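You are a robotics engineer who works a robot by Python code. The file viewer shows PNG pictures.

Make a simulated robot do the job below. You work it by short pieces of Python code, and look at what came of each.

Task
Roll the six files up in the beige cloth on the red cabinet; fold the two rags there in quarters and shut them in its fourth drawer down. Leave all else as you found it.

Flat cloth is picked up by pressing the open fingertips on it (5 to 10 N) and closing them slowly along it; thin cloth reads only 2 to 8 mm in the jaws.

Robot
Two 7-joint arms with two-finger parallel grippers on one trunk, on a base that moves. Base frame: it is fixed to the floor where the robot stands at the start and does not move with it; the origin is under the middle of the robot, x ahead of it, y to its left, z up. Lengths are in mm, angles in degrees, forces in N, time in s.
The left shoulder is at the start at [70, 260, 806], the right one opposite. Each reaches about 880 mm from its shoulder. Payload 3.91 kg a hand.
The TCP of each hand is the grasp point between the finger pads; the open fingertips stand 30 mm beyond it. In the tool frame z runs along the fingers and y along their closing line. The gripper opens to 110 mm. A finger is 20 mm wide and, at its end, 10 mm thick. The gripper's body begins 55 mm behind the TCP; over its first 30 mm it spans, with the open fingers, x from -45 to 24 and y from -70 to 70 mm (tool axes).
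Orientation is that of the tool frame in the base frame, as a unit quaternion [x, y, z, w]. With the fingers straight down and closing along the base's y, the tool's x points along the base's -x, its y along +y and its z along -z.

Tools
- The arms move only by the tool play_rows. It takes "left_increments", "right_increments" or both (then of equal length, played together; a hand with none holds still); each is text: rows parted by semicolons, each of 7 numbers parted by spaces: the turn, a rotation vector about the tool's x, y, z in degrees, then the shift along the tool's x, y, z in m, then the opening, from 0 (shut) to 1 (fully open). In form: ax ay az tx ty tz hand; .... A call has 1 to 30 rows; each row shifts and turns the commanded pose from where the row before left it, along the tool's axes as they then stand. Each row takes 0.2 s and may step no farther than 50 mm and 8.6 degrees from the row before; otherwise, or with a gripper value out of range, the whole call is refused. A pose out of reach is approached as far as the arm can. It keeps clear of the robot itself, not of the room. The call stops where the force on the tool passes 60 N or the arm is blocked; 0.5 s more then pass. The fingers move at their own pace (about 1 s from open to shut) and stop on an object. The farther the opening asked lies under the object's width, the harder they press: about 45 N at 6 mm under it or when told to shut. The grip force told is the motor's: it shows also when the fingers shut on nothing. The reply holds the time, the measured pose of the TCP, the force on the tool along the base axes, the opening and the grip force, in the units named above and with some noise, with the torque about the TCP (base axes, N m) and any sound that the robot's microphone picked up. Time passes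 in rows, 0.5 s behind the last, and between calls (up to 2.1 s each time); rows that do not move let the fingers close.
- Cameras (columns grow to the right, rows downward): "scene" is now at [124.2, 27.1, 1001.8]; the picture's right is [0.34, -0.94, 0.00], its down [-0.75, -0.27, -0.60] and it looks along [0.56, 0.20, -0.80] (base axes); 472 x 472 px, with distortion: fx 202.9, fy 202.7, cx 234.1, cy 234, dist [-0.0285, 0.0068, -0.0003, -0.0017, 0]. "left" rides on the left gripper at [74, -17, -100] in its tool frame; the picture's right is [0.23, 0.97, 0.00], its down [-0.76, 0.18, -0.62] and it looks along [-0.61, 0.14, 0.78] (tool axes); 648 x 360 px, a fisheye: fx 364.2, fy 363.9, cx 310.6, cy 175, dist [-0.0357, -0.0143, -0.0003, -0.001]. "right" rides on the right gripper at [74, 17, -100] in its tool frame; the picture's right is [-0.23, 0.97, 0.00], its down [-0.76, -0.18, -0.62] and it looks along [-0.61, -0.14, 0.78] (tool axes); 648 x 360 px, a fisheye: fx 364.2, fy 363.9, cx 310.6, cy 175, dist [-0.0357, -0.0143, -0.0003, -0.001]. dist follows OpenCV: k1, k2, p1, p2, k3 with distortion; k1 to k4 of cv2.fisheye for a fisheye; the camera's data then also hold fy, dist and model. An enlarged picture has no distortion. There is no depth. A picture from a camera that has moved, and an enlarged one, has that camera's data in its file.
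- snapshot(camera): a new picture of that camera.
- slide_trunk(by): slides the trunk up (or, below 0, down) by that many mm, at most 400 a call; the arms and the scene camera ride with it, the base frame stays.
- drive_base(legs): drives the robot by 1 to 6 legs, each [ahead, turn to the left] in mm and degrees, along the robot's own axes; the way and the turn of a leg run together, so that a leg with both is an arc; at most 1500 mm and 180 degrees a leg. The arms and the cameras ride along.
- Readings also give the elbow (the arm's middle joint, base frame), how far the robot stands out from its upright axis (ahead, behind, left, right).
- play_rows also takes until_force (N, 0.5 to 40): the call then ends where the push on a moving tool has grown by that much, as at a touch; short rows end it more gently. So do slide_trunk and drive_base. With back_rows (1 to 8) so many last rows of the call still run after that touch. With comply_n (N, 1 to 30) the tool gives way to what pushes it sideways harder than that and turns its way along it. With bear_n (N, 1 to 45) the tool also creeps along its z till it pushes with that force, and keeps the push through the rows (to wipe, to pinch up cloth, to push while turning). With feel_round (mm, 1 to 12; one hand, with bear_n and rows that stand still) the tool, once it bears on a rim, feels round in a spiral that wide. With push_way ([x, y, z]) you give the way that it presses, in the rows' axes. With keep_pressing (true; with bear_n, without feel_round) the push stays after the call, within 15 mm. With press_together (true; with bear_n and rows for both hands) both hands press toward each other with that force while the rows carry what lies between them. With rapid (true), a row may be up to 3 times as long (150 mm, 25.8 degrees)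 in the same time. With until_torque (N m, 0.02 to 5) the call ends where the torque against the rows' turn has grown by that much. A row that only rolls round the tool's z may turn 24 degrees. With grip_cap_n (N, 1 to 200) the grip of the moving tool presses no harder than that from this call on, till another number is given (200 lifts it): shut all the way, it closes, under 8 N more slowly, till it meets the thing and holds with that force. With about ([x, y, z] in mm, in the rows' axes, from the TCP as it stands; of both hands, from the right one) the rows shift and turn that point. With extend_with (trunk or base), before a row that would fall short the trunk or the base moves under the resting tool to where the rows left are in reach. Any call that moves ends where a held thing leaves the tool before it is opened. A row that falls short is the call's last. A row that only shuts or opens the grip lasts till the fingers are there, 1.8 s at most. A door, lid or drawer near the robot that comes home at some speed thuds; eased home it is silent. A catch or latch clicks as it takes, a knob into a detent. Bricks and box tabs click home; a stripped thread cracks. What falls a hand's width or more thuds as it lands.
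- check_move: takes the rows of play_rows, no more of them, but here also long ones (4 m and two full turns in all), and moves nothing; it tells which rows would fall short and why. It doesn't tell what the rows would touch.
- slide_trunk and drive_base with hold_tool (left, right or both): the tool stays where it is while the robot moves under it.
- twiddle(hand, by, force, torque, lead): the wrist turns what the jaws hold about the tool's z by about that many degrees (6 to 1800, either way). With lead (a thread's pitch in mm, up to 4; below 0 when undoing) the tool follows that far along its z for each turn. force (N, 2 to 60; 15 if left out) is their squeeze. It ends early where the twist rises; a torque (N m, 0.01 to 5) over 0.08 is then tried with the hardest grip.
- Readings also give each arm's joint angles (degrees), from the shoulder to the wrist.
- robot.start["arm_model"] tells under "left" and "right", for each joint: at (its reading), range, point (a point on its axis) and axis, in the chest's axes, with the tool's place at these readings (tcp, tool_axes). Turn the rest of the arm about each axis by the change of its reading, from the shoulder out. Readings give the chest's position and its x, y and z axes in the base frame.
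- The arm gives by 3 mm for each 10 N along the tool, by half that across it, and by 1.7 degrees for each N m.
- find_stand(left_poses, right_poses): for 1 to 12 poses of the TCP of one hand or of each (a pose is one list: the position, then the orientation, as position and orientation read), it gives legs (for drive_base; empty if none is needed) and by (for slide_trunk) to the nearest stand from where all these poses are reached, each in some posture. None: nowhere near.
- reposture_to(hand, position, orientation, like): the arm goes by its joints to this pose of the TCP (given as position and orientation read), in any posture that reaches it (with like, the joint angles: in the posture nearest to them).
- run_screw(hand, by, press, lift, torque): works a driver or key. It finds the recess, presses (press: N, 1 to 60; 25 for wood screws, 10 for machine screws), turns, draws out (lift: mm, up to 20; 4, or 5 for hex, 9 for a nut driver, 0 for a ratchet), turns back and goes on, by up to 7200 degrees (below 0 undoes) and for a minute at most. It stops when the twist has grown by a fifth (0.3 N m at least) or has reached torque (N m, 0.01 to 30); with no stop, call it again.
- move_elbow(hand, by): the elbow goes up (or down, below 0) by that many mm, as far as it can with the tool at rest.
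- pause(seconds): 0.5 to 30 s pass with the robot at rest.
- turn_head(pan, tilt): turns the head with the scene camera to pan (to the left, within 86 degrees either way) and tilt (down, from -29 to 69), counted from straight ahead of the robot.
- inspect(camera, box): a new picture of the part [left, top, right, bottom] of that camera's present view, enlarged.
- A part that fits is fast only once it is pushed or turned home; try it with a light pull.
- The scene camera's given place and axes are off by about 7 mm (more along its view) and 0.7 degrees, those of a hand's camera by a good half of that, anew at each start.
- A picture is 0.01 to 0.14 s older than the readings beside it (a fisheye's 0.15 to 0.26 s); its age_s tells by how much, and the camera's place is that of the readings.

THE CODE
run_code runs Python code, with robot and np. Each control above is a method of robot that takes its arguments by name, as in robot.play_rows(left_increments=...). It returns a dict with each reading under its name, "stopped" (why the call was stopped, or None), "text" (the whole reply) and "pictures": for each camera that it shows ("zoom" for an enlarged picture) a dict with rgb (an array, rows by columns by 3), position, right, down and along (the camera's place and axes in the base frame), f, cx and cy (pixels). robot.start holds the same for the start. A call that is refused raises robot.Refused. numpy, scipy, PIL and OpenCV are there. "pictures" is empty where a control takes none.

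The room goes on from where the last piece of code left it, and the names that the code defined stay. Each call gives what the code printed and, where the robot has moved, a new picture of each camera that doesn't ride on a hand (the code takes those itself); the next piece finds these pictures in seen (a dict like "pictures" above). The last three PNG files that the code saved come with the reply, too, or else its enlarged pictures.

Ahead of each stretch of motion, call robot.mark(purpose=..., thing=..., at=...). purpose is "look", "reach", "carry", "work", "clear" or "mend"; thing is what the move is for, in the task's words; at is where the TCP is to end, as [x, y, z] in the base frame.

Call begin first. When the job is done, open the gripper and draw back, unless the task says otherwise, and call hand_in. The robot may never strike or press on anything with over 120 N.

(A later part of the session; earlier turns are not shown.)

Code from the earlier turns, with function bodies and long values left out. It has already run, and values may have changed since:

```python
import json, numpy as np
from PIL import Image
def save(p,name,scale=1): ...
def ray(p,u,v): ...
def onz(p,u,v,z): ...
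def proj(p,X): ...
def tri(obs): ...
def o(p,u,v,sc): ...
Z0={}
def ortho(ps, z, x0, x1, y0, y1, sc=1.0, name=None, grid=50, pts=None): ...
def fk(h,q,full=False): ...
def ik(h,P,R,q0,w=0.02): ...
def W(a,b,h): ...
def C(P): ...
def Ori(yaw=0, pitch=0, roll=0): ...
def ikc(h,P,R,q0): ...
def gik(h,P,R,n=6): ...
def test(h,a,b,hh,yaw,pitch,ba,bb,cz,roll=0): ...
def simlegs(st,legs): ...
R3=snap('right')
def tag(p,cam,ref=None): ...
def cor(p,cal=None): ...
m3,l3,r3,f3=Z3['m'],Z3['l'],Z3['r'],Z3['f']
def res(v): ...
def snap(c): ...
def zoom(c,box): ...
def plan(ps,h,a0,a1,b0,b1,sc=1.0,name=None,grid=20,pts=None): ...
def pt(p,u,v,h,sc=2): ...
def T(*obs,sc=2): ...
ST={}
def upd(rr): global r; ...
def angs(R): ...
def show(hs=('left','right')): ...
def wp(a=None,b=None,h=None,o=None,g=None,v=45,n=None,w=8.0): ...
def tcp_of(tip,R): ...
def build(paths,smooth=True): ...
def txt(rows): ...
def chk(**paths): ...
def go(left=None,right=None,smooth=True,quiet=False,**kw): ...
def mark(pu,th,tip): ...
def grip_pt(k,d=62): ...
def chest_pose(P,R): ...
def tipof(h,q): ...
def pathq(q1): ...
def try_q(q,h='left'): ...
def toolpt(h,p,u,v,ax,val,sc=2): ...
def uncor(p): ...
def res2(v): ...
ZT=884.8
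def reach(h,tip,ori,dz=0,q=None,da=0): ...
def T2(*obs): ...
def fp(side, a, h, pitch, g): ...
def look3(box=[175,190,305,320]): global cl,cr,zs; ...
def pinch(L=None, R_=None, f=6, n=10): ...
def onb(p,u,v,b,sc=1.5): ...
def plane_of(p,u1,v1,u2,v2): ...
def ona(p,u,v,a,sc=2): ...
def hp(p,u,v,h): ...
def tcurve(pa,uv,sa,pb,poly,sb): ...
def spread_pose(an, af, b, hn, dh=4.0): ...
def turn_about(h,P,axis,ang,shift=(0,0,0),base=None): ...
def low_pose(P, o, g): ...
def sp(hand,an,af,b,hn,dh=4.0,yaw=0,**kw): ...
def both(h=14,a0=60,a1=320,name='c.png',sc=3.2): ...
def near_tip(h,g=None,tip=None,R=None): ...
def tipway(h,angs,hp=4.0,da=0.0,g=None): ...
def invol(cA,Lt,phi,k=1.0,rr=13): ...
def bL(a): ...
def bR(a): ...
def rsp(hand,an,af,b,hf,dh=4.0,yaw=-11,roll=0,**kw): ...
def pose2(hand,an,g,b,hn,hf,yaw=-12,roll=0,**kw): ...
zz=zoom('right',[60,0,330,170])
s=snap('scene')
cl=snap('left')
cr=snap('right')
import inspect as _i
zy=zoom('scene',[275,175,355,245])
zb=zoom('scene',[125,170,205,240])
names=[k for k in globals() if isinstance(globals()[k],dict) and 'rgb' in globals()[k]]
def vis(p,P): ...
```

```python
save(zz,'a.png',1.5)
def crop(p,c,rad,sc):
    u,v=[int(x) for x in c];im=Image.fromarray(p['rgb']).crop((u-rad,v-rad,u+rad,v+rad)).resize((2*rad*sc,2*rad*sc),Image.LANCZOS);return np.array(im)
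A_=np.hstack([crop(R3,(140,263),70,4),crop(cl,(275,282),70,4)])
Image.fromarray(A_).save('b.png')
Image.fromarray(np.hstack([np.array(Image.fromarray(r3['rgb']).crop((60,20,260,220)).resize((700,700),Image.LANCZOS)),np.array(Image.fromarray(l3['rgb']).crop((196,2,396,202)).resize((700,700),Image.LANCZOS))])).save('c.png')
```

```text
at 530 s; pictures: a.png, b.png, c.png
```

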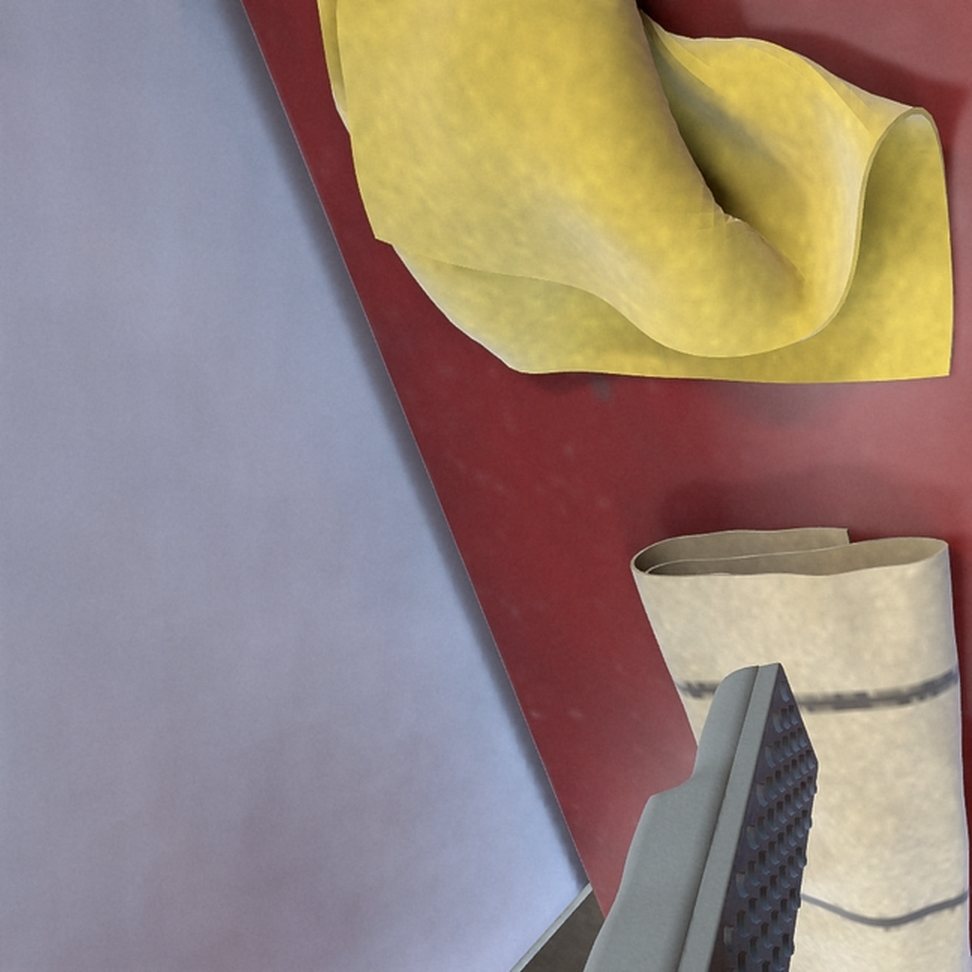

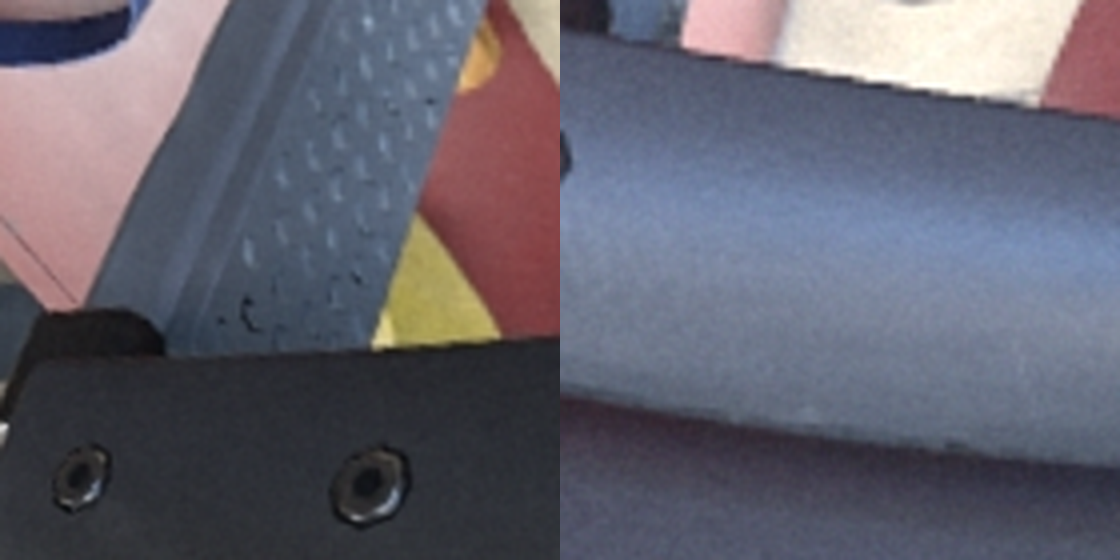

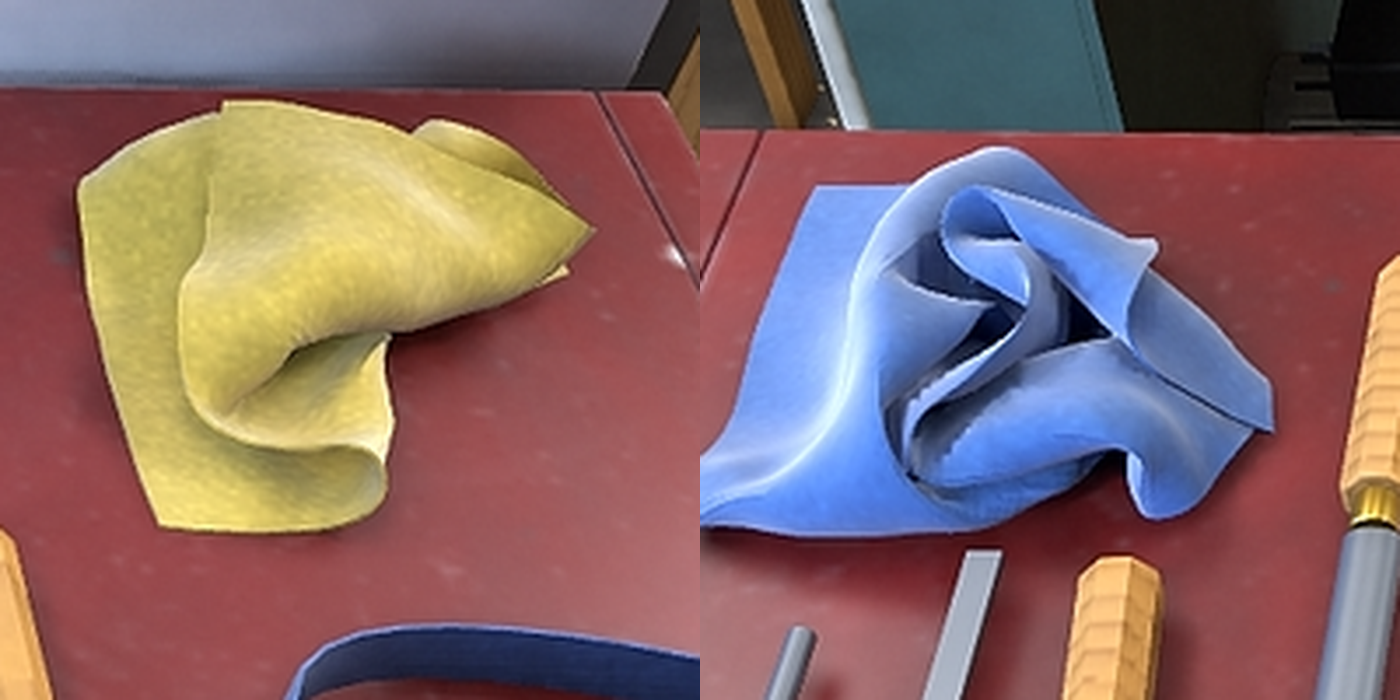

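```python
def curve3(pa,A,sa,pb,B,sb,hs=np.arange(-5,330,0.5)):
    B=np.array(B,float);Bd=np.vstack([B[i]+(B[i+1]-B[i])*t for i in range(len(B)-1) for t in np.linspace(0,1,30)])
    out=[]
    for u,v in A:
        P=np.array([onz(pa,(u+.5)/sa-.5,(v+.5)/sa-.5,ZT+h) for h in hs])
        uv=(proj(pb,P)+.5)*sb-.5
        d=np.linalg.norm(uv[:,None]-Bd[None],axis=2).min(1)
        ii=[i for i in range(1,len(d)-1) if d[i]<=d[i-1] and d[i]<d[i+1] and d[i]<6]
        out.append([C(P[i]).round(0).tolist() for i in ii]);print((u,v),out[-1])
    return out
Bz=[(275,641),(340,646),(420,644),(460,632),(480,605),(474,578),(450,568),(400,571),(360,566),(325,550),(300,520),(293,470),(297,425),(315,395),(322,340),(333,258)]
_=curve3(zz,[(948,375),(951,280),(946,180),(935,122),(910,110),(880,140),(864,200),(856,260),(840,310),(800,342),(720,356),(660,340),(600,297),(500,274),(376,238)],1.5,zy,Bz,2,np.arange(-5,70,0.5))
```

```text
(948, 375) [[275.0, -199.0, 0.0], [259.0, -212.0, 48.0]]
(951, 280) [[273.0, -221.0, 0.0], [256.0, -230.0, 50.0]]
(946, 180) [[273.0, -242.0, 3.0], [272.0, -242.0, 4.0], [262.0, -245.0, 34.0]]
(935, 122) [[274.0, -253.0, 5.0]]
(910, 110) [[283.0, -255.0, -4.0], [279.0, -255.0, 8.0], [278.0, -255.0, 9.0]]
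(880, 140) [[280.0, -251.0, 24.0]]
(864, 200) [[286.0, -240.0, 20.0]]
(856, 260) [[292.0, -228.0, 15.0]]
(840, 310) [[297.0, -217.0, 15.0]]
(800, 342) [[309.0, -210.0, 16.0]]
(720, 356) [[328.0, -208.0, 23.0]]
(660, 340) [[343.0, -212.0, 25.0]]
(600, 297) [[360.0, -221.0, 22.0]]
(500, 274) [[384.0, -227.0, 28.0]]
(376, 238) [[416.0, -236.0, 33.0]]
at 530 s; pictures: none, as the robot has not moved
```

```python
mark('reach','yellow rag',(302,-205,3))
go(right=[wp(298,-196,60,o=(90,3),g=38,v=35),wp(302,-196,36,o=(90,0),v=25)])
cr=snap('right');save(cr,'b.png',2)
print(pt(cr,0,0,0))
plan(cr,0,240,400,-270,-140,5,'c.png',grid=10)
```

```text
right tip [ 301.4 -196.2   37. ] ypr [90.3  0.2 -0. ] open 37.6 grip 0.1 F [-1.1  0.9 -0.2] q [ 105   15 -124   66  -67   25   52]
t 531.3 stopped None ["right joints allow a turn about the tool's z of: [130.0, -230.0]"]
[ 462.7 -313.3    0. ]
at 531 s; pictures: scene, b.png, c.png
```

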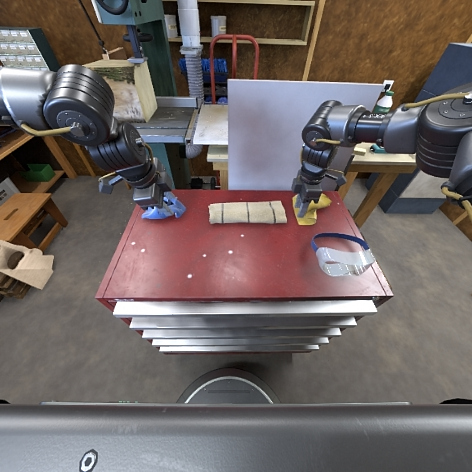

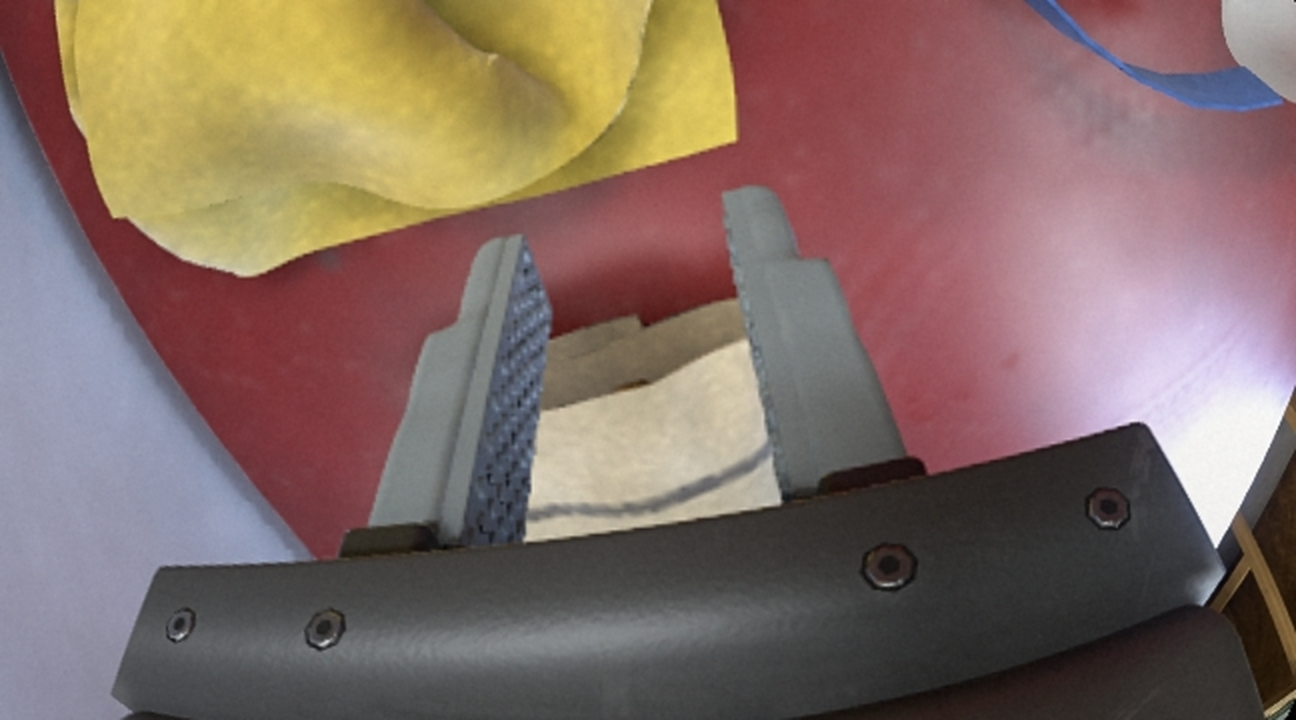

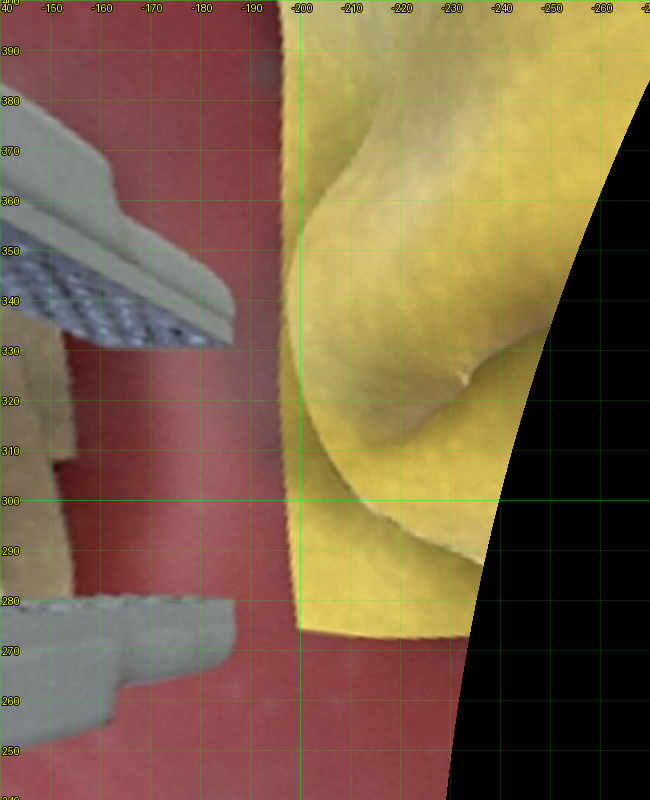

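```python
go(right=[wp(302,-197,14,v=14),wp(302,-205,6,n=1),wp(302,-206,3,n=1)],quiet=True)
go(right=[wp(n=2),wp(g=0,n=9),wp(n=2)],bear_n=6)
cr=snap('right');save(cr,'b.png',2)
```

```text
right tip [ 302.7 -205.4    1.9] ypr [90.1  0.3 -0.2] open 2.8 grip 15.7 F [-0.6  0.3  6.1] q [ 101   16 -125   65  -65   22   51]
t 540.5 stopped None ["right joints allow a turn about the tool's z of: [130.0, -230.0]"]
at 541 s; pictures: scene, b.png
```

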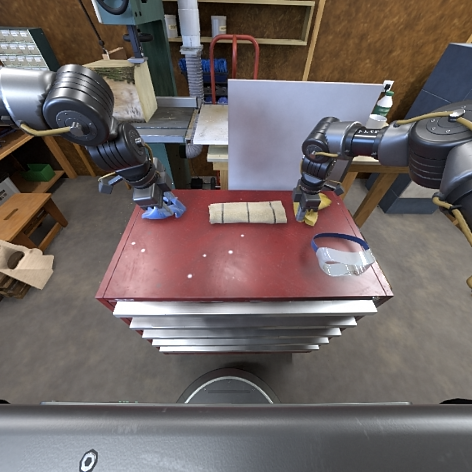

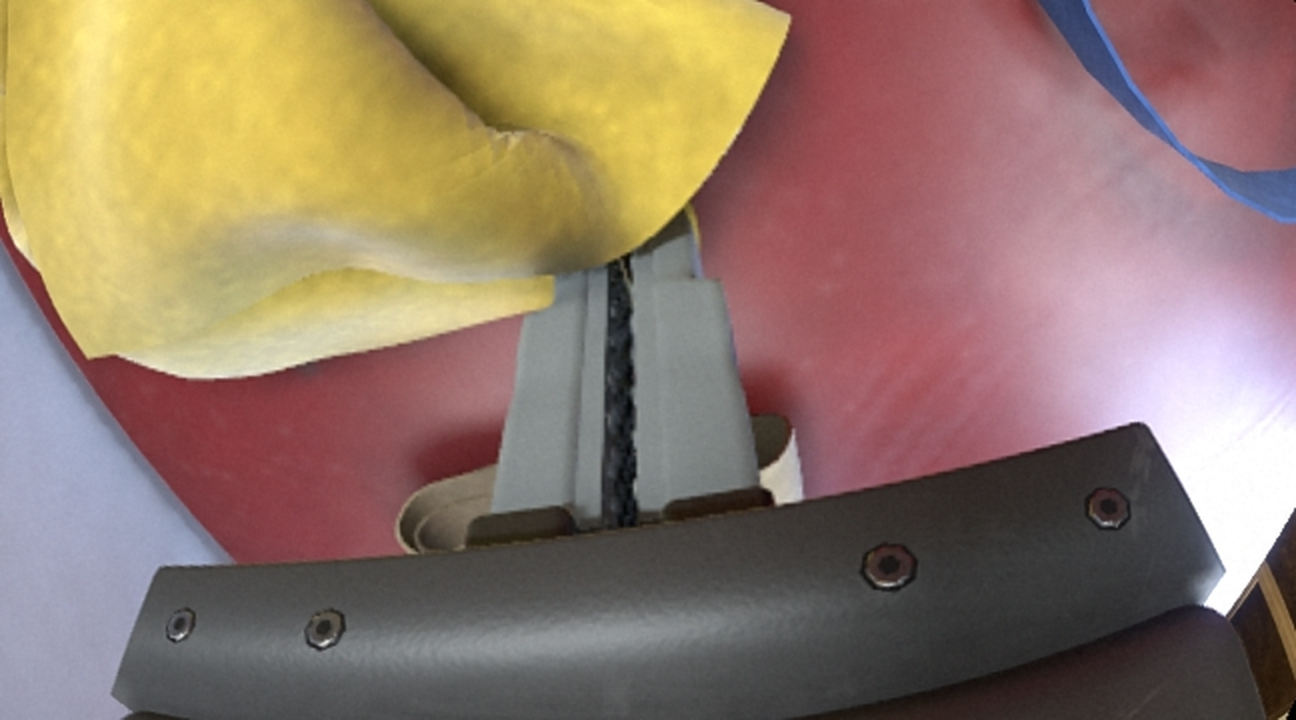

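```python
P=[wp(302,-225,60,o=(90,5),v=30),wp(300,-245,200,o=(90,25),v=40),wp(280,-225,385,o=(90,45),v=40),wp(160,-30,390,o=(90,45,10),v=35)]
chk(right=P)
```

```text
{'right': 19}
every row is in reach
at 541 s; pictures: scene
```

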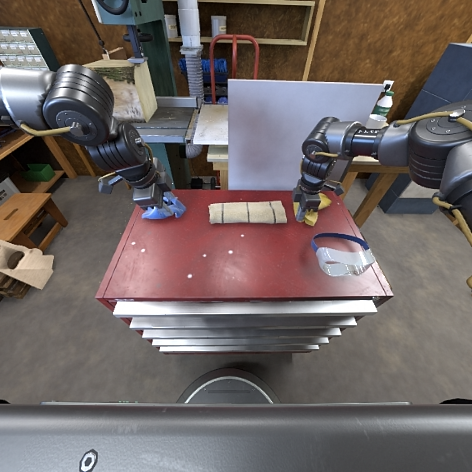

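```python
mark('carry','yellow rag',(160,-30,390))
go(right=P[:3])
zs=zoom('scene',[250,60,420,260]);save(zs,'a.png',2)
```

```text
right tip [ 280.3 -225.4  382.8] ypr [90.1 44.8  0.2] open 2.8 grip 15.4 F [-1.1  1.  -0.3] q [ 143   34 -114  104  -69    2   69]
t 543.4 stopped None ["right joints allow a turn about the tool's z of: [100.0, -250.0]"]
at 543 s; pictures: scene, a.png
```

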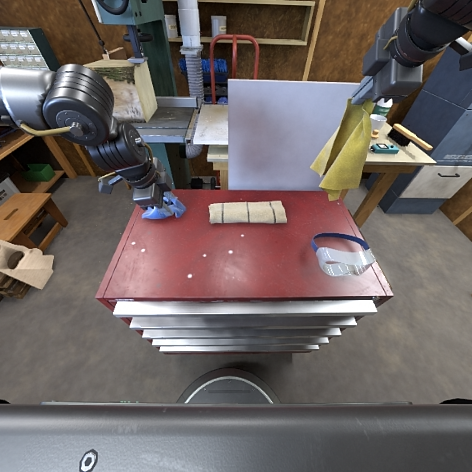

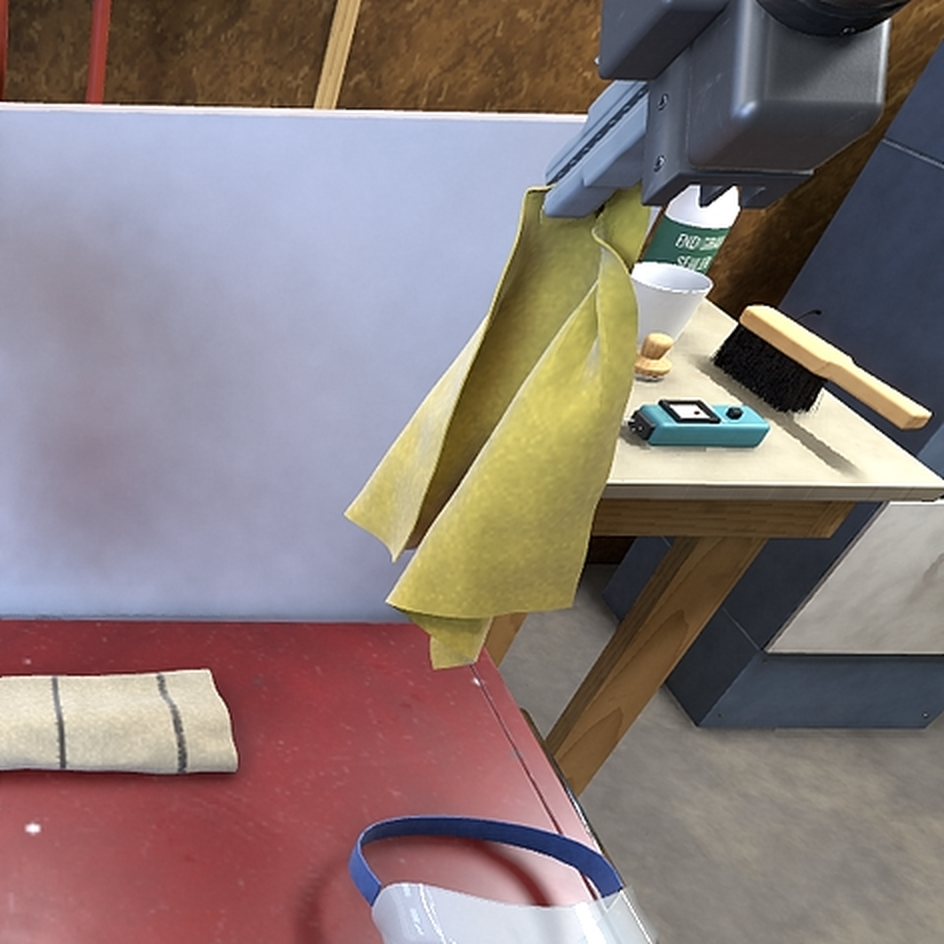

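```python
zA=zs;tA=ST['right']['tip'].copy()
PL=[wp(190,130,190,o=(-90,25,-60),g=40,v=35)];PR=[wp(170,-50,385,v=30)]
go(left=PL,right=PR)
zs=zoom('scene',[170,50,370,280]);save(zs,'a.png',2)
cl=snap('left');save(cl,'b.png',2);cr=snap('right');save(cr,'c.png',2)
```

```text
left tip [190.1 131.9 189.9] ypr [-90.   25.  -60.1] open 40.6 grip 0.0 F [ 0.4 -0.  -0.2] q [ 91  54 -90 125 -28  -8  81]
right tip [170.4 -49.2 385.4] ypr [90.1 44.8 -0. ] open 2.8 grip 15.6 F [-0.9  0.9 -0.3] q [ 152   12 -106  116  -71    9  104]
t 548.0 stopped None ["left joints allow a turn about the tool's z of: [250.0, -90.0]", "right joints allow a turn about the tool's z of: [70.0, -280.0]"]
at 549 s; pictures: scene, a.png, b.png, c.png
```

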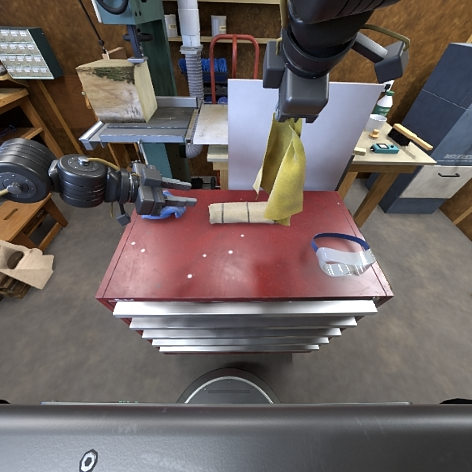

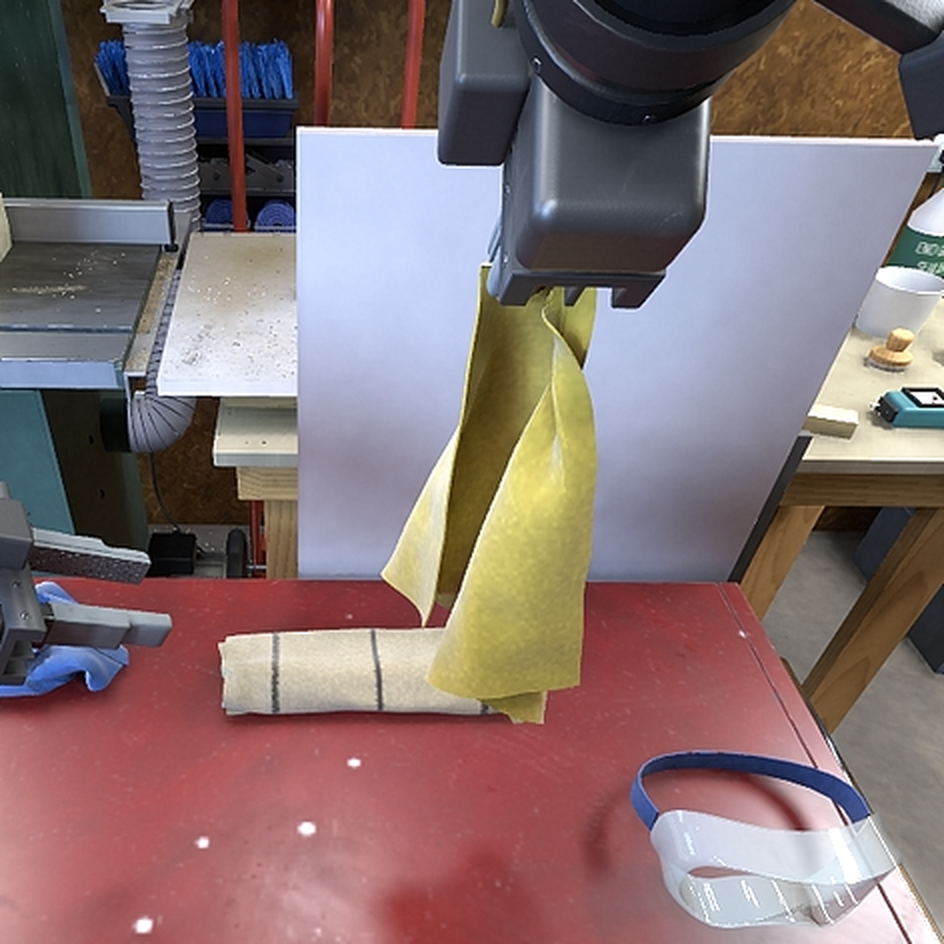

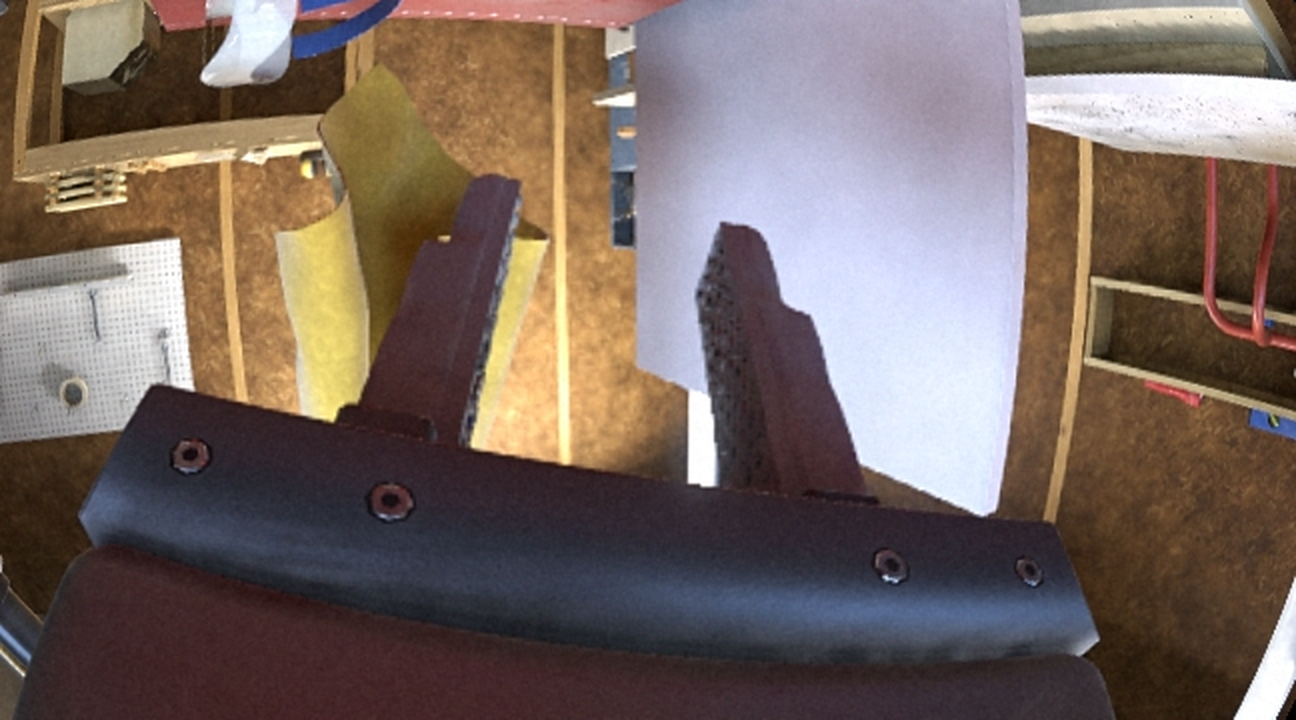

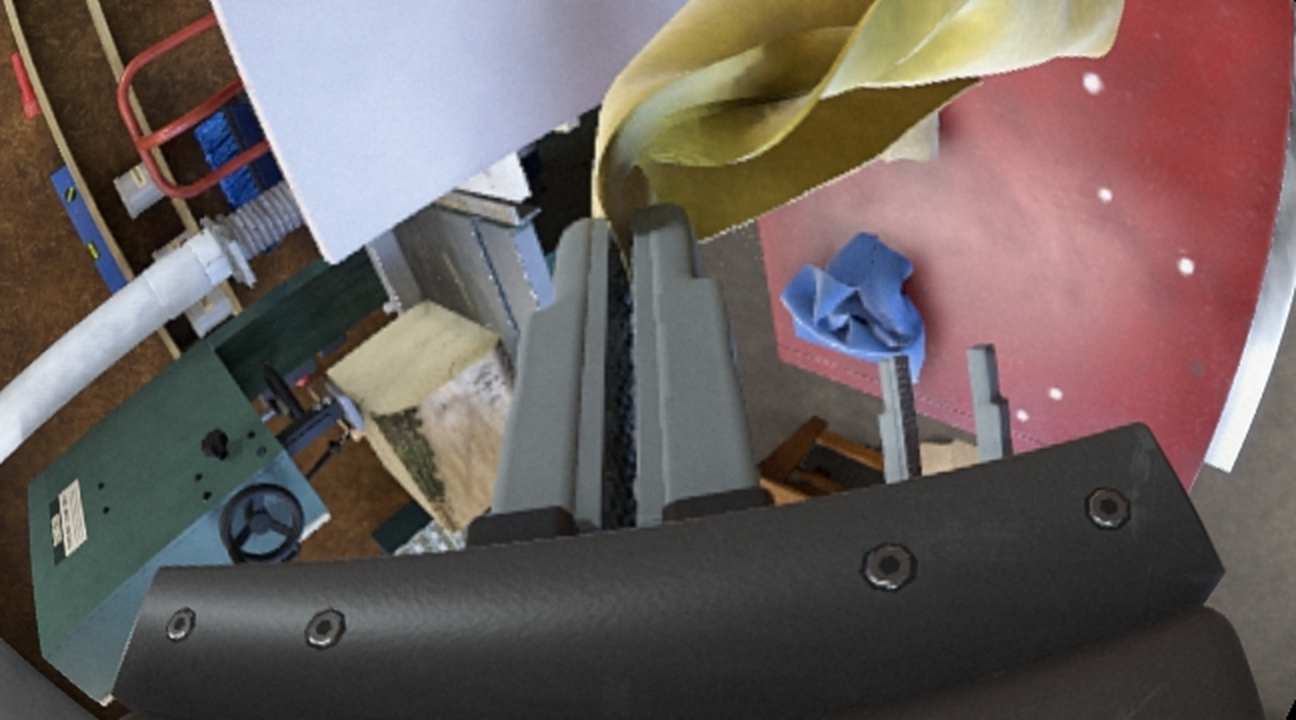

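```python
zl=zoom('left',[110,10,310,230]);save(zl,'b.png',1.5);print(zl['rgb'].shape)
z2=zoom('scene',[240,140,320,235]);save(z2,'a.png',2)
print(T2((zs,382,574,2),(cl,548,239,2)))
print(T2((zs,427,682,2),(cl,277,232,2)),T2((zs,580,686,2),(cl,277,232,2)))
print(T2((zs,543,722,2),(cl,380,64,2)))
print(T2((zs,425,626,2),(cl,440,237,2)),T2((zs,425,626,2),(cr,983,80,2)))
print(T2((zs,427,682,2),(cr,1110,55,2)))
```

```text
(648, 648, 3)
([229.1, -8.1, 191.0], [7.6, 7.6])
([124.0, -32.2, 187.4], [1.0, 1.0]) ([124.0, -119.3, 188.5], [2.1, 2.1])
([181.2, -128.0, 98.4], [3.1, 3.1])
([187.5, -33.9, 187.2], [10.5, 10.5]) ([160.4, -28.5, 201.0], [4.9, 4.9])
([115.7, -36.1, 189.8], [5.8, 5.8])
at 552 s; pictures: b.png, a.png
```

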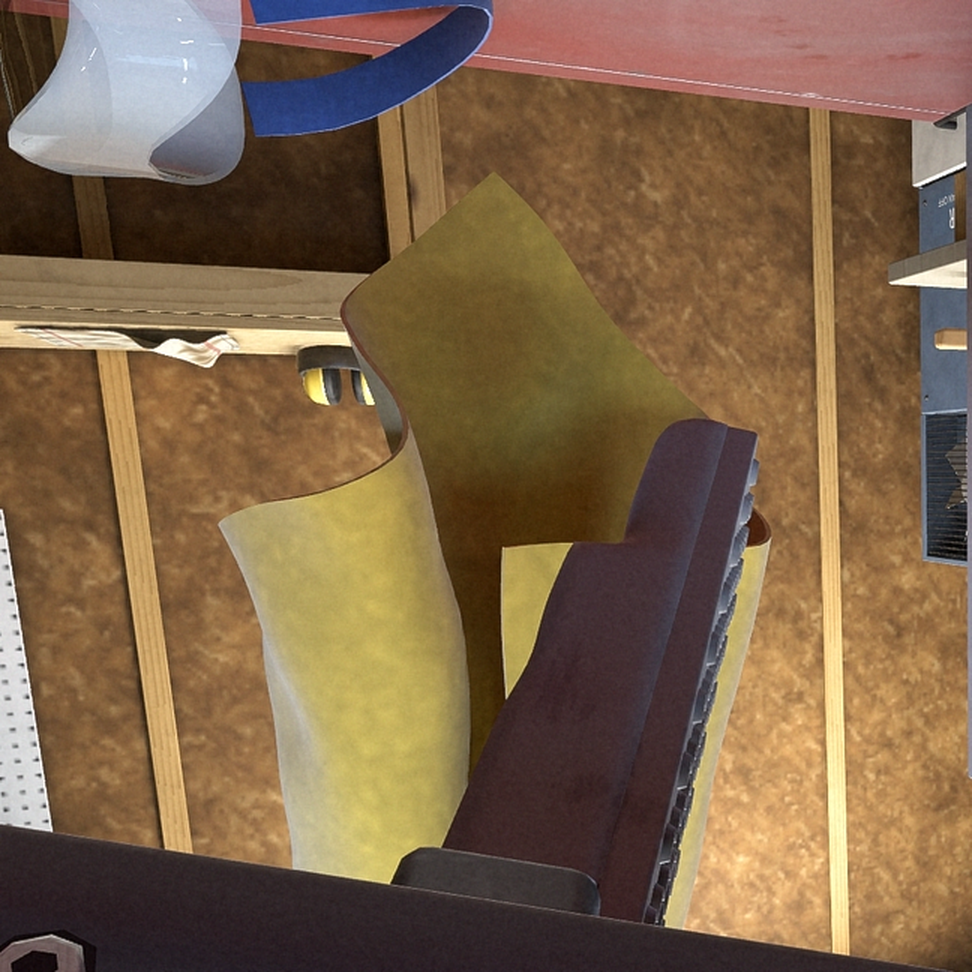

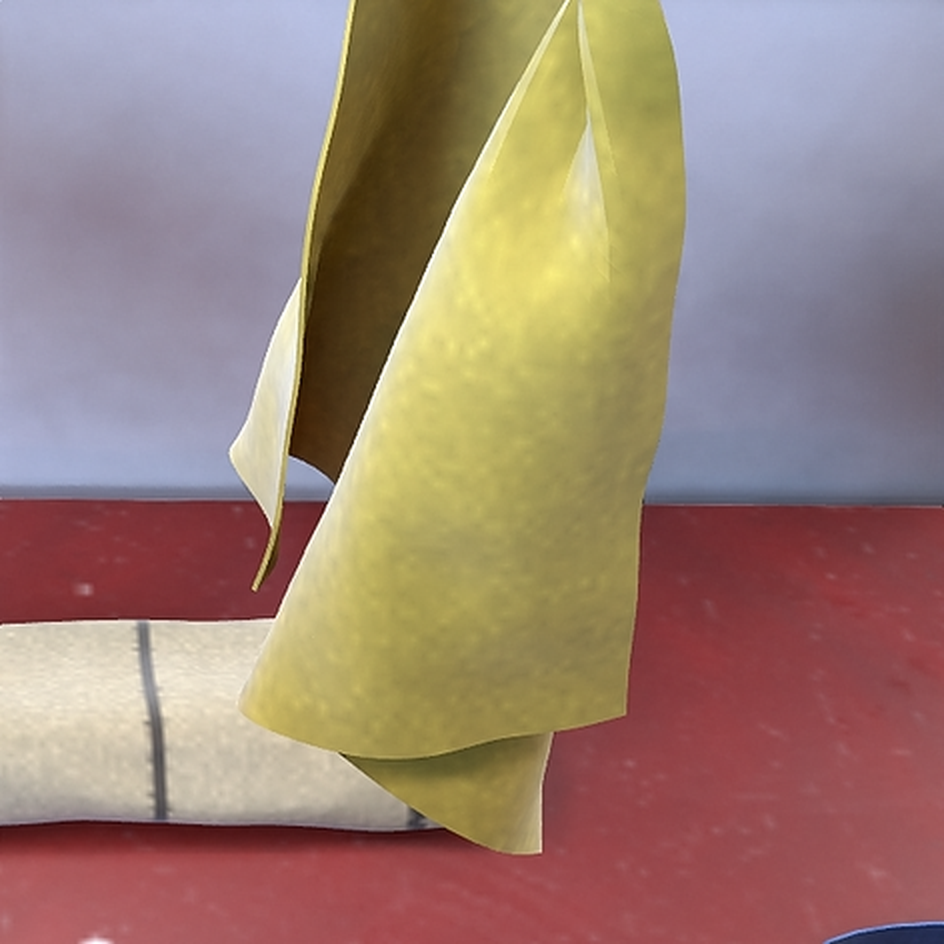

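```python
z2=zoom('scene',[240,140,320,235]);save(z2,'a.png',2)
zl=zoom('left',[110,10,310,230]);save(zl,'b.png',1.5)
zr=zoom('right',[400,0,600,120]);save(zr,'c.png',1.5)
```

```text
at 553 s; pictures: a.png, b.png, c.png
```

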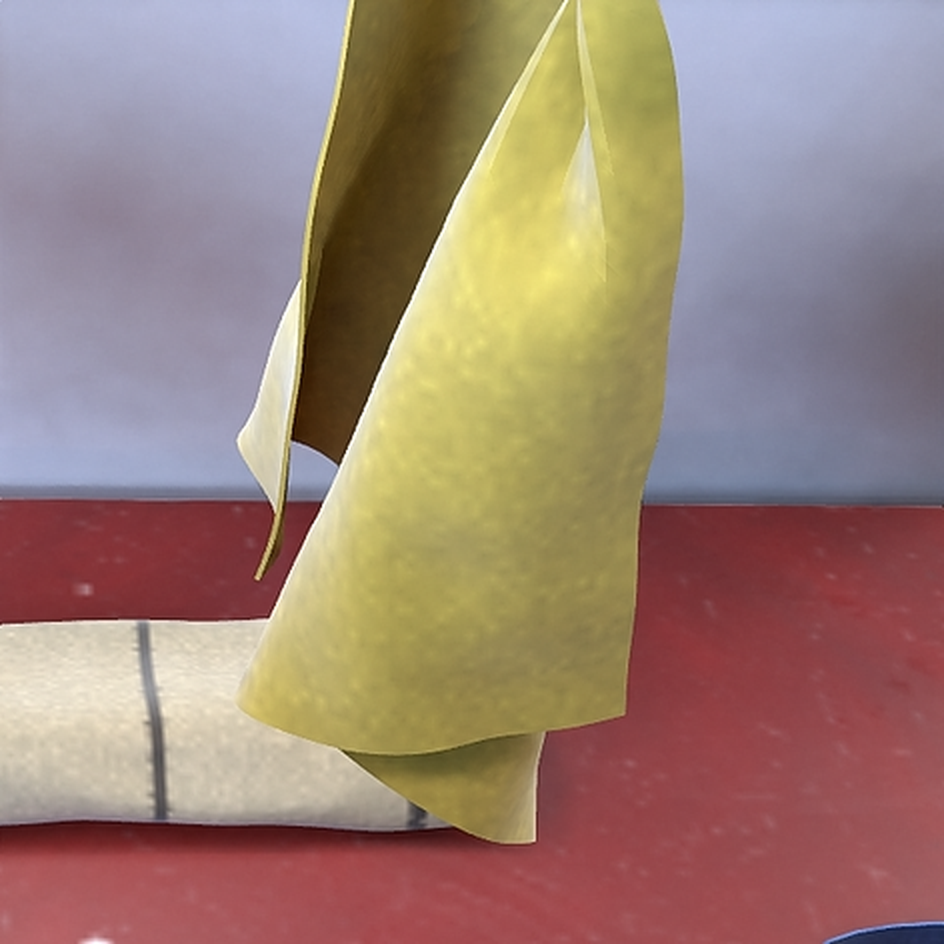

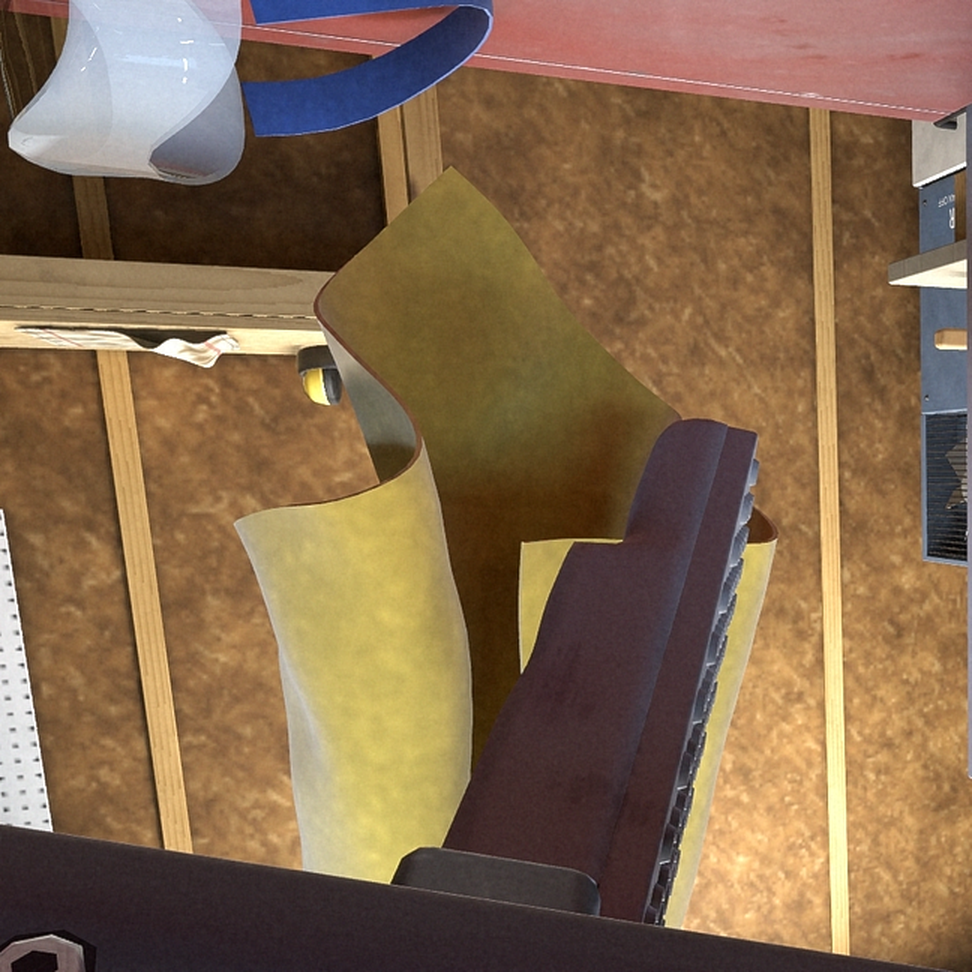

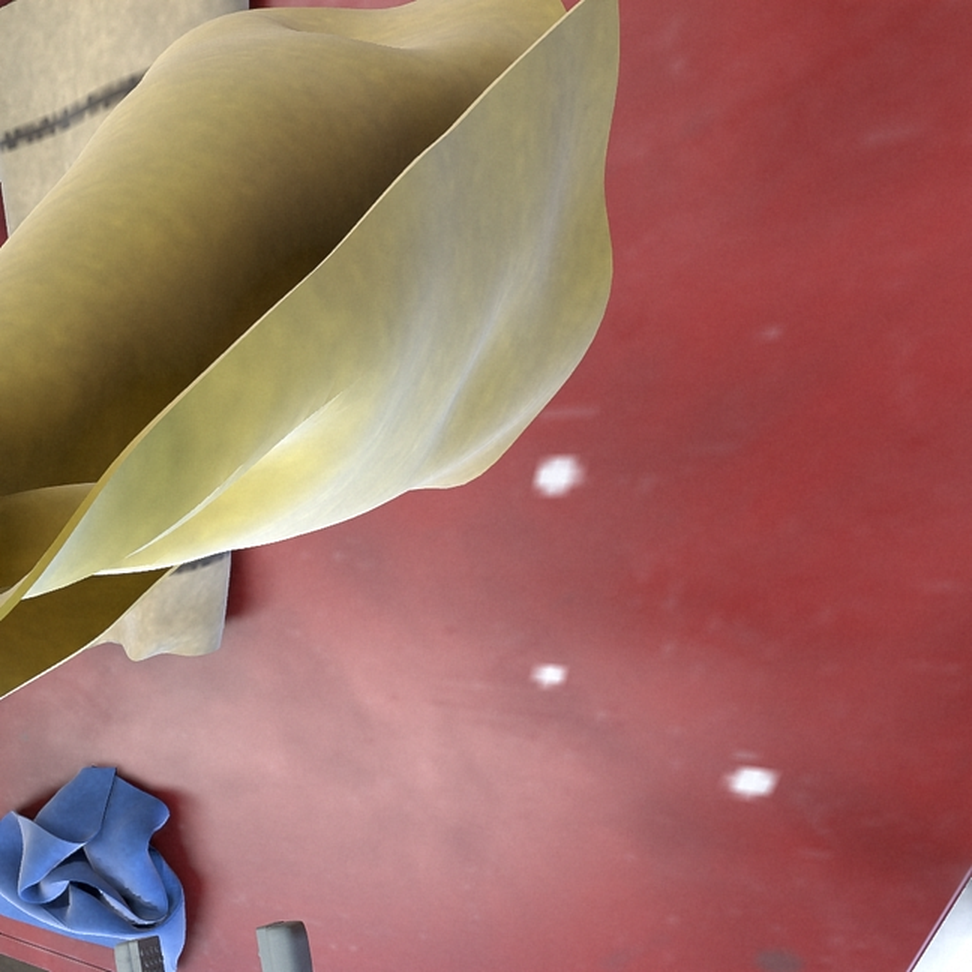

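```python
print('D',T2((z2,258,580,2),(zl,521,542,1.5)))
print('B',T2((z2,626,713,2),(zl,233,523,1.5)))
print('C',T2((z2,536,841,2),(zl,451,166,1.5)))
print('fold',T2((z2,238,441,2),(zl,777,540,1.5)))
oD=(-90,45,-88)
chk(left=[wp(155,10,200,o=oD,g=38,v=30),wp(196,-46,200,v=20),wp(180,20,330,o=(-90,40,-40)),wp(170,70,385,o=(-90,45,-15))])
```

```text
D ([175.3, -30.4, 195.4], [1.0, 1.0])
B ([122.7, -110.9, 196.0], [3.9, 3.9])
C ([179.9, -120.3, 100.0], [1.4, 1.4])
fold ([233.6, -28.6, 195.6], [2.1, 2.1])
{'left': 20}
every row is in reach
at 553 s; pictures: scene
```

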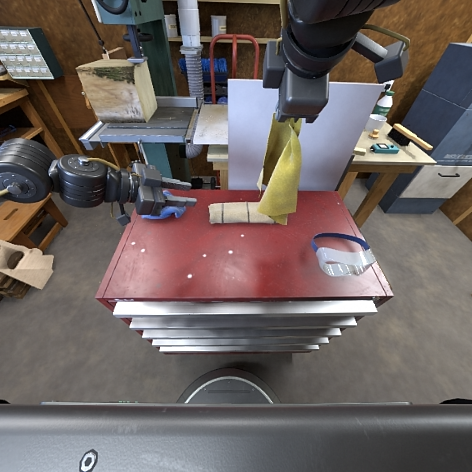

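```python
mark('reach','yellow rag',(184,-40,206))
go(left=[wp(146,0,206,o=oD,g=38,v=30)])
z2=zoom('scene',[220,140,320,235]);save(z2,'a.png',2)
cl=snap('left');save(cl,'b.png',2)
```

```text
left tip [146.2  -1.5 206.6] ypr [-89.9  45.1 -87.8] open 37.6 grip 0.0 F [ 0.5 -0.4 -0.5] q [ 50  28 -76 137  21 -55  38]
t 555.2 stopped None ["left joints allow a turn about the tool's z of: [210.0, -130.0]"]
at 556 s; pictures: scene, a.png, b.png
```

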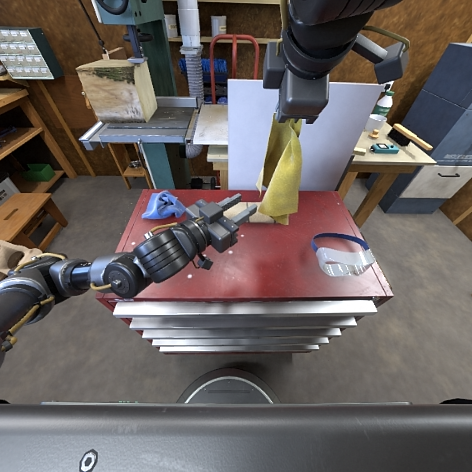

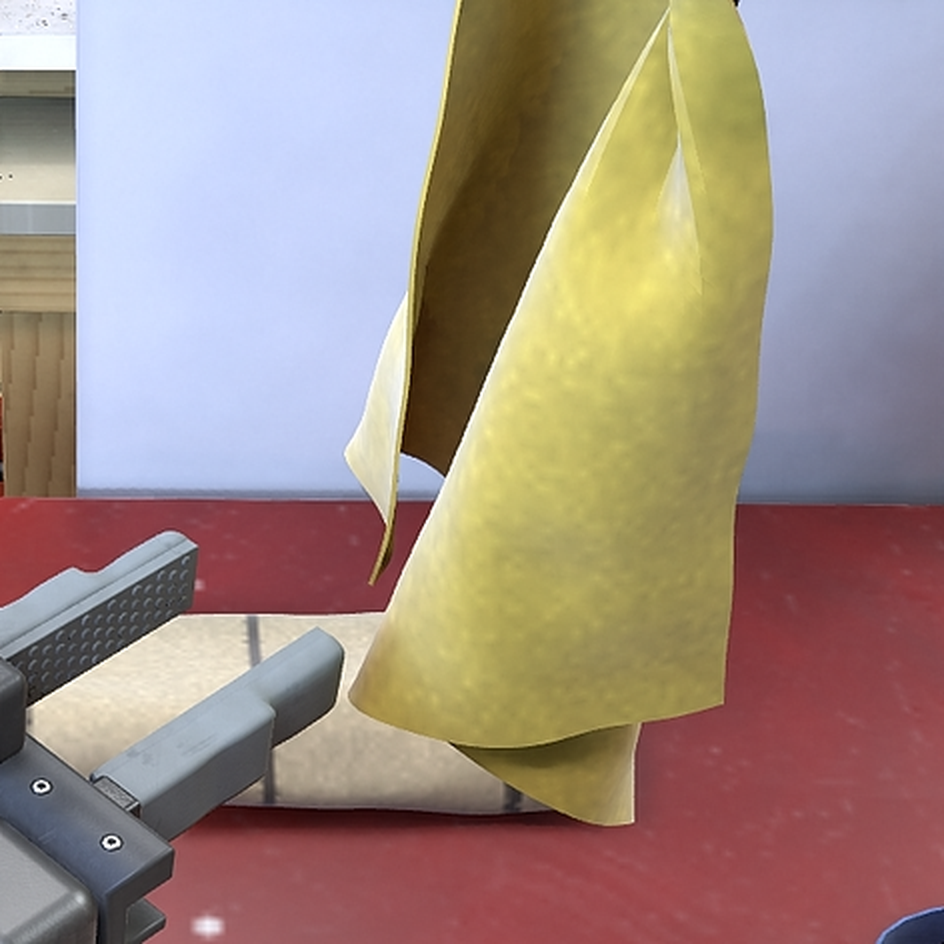

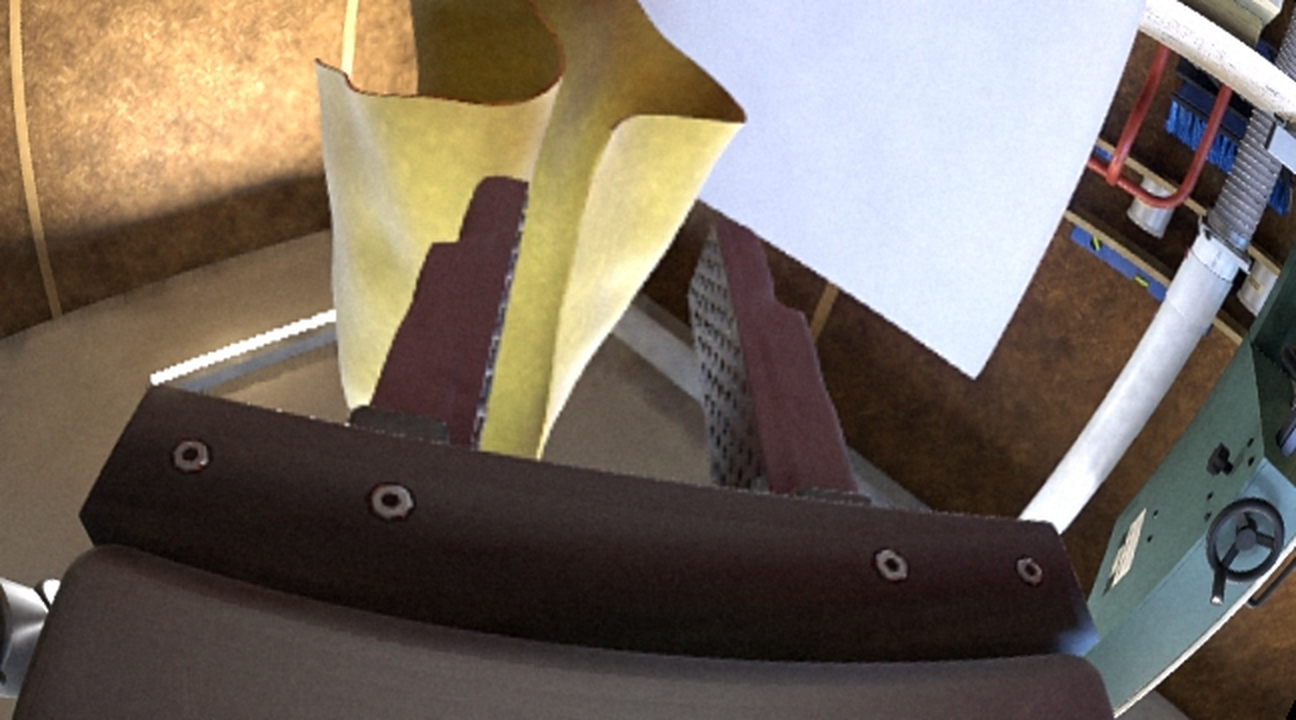

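```python
D_,e=T2((z2,373,584,2),(cl,614,127,2));print(D_,e)
go(left=[wp(D_[0]+16,D_[1]-11,D_[2]+11,v=18)])
z2=zoom('scene',[230,160,290,220]);save(z2,'a.png',2)
cl=snap('left');save(cl,'b.png',2)
```

```text
[173.6, -31.8, 194.8] [2.1, 2.1]
left tip [189.6 -42.9 205.4] ypr [-90.   45.  -87.7] open 37.6 grip 0.0 F [ 0.6 -0.3 -0.3] q [ 56  22 -78 126  16 -51  47]
t 558.7 stopped None ["left joints allow a turn about the tool's z of: [220.0, -130.0]"]
at 559 s; pictures: scene, a.png, b.png
```

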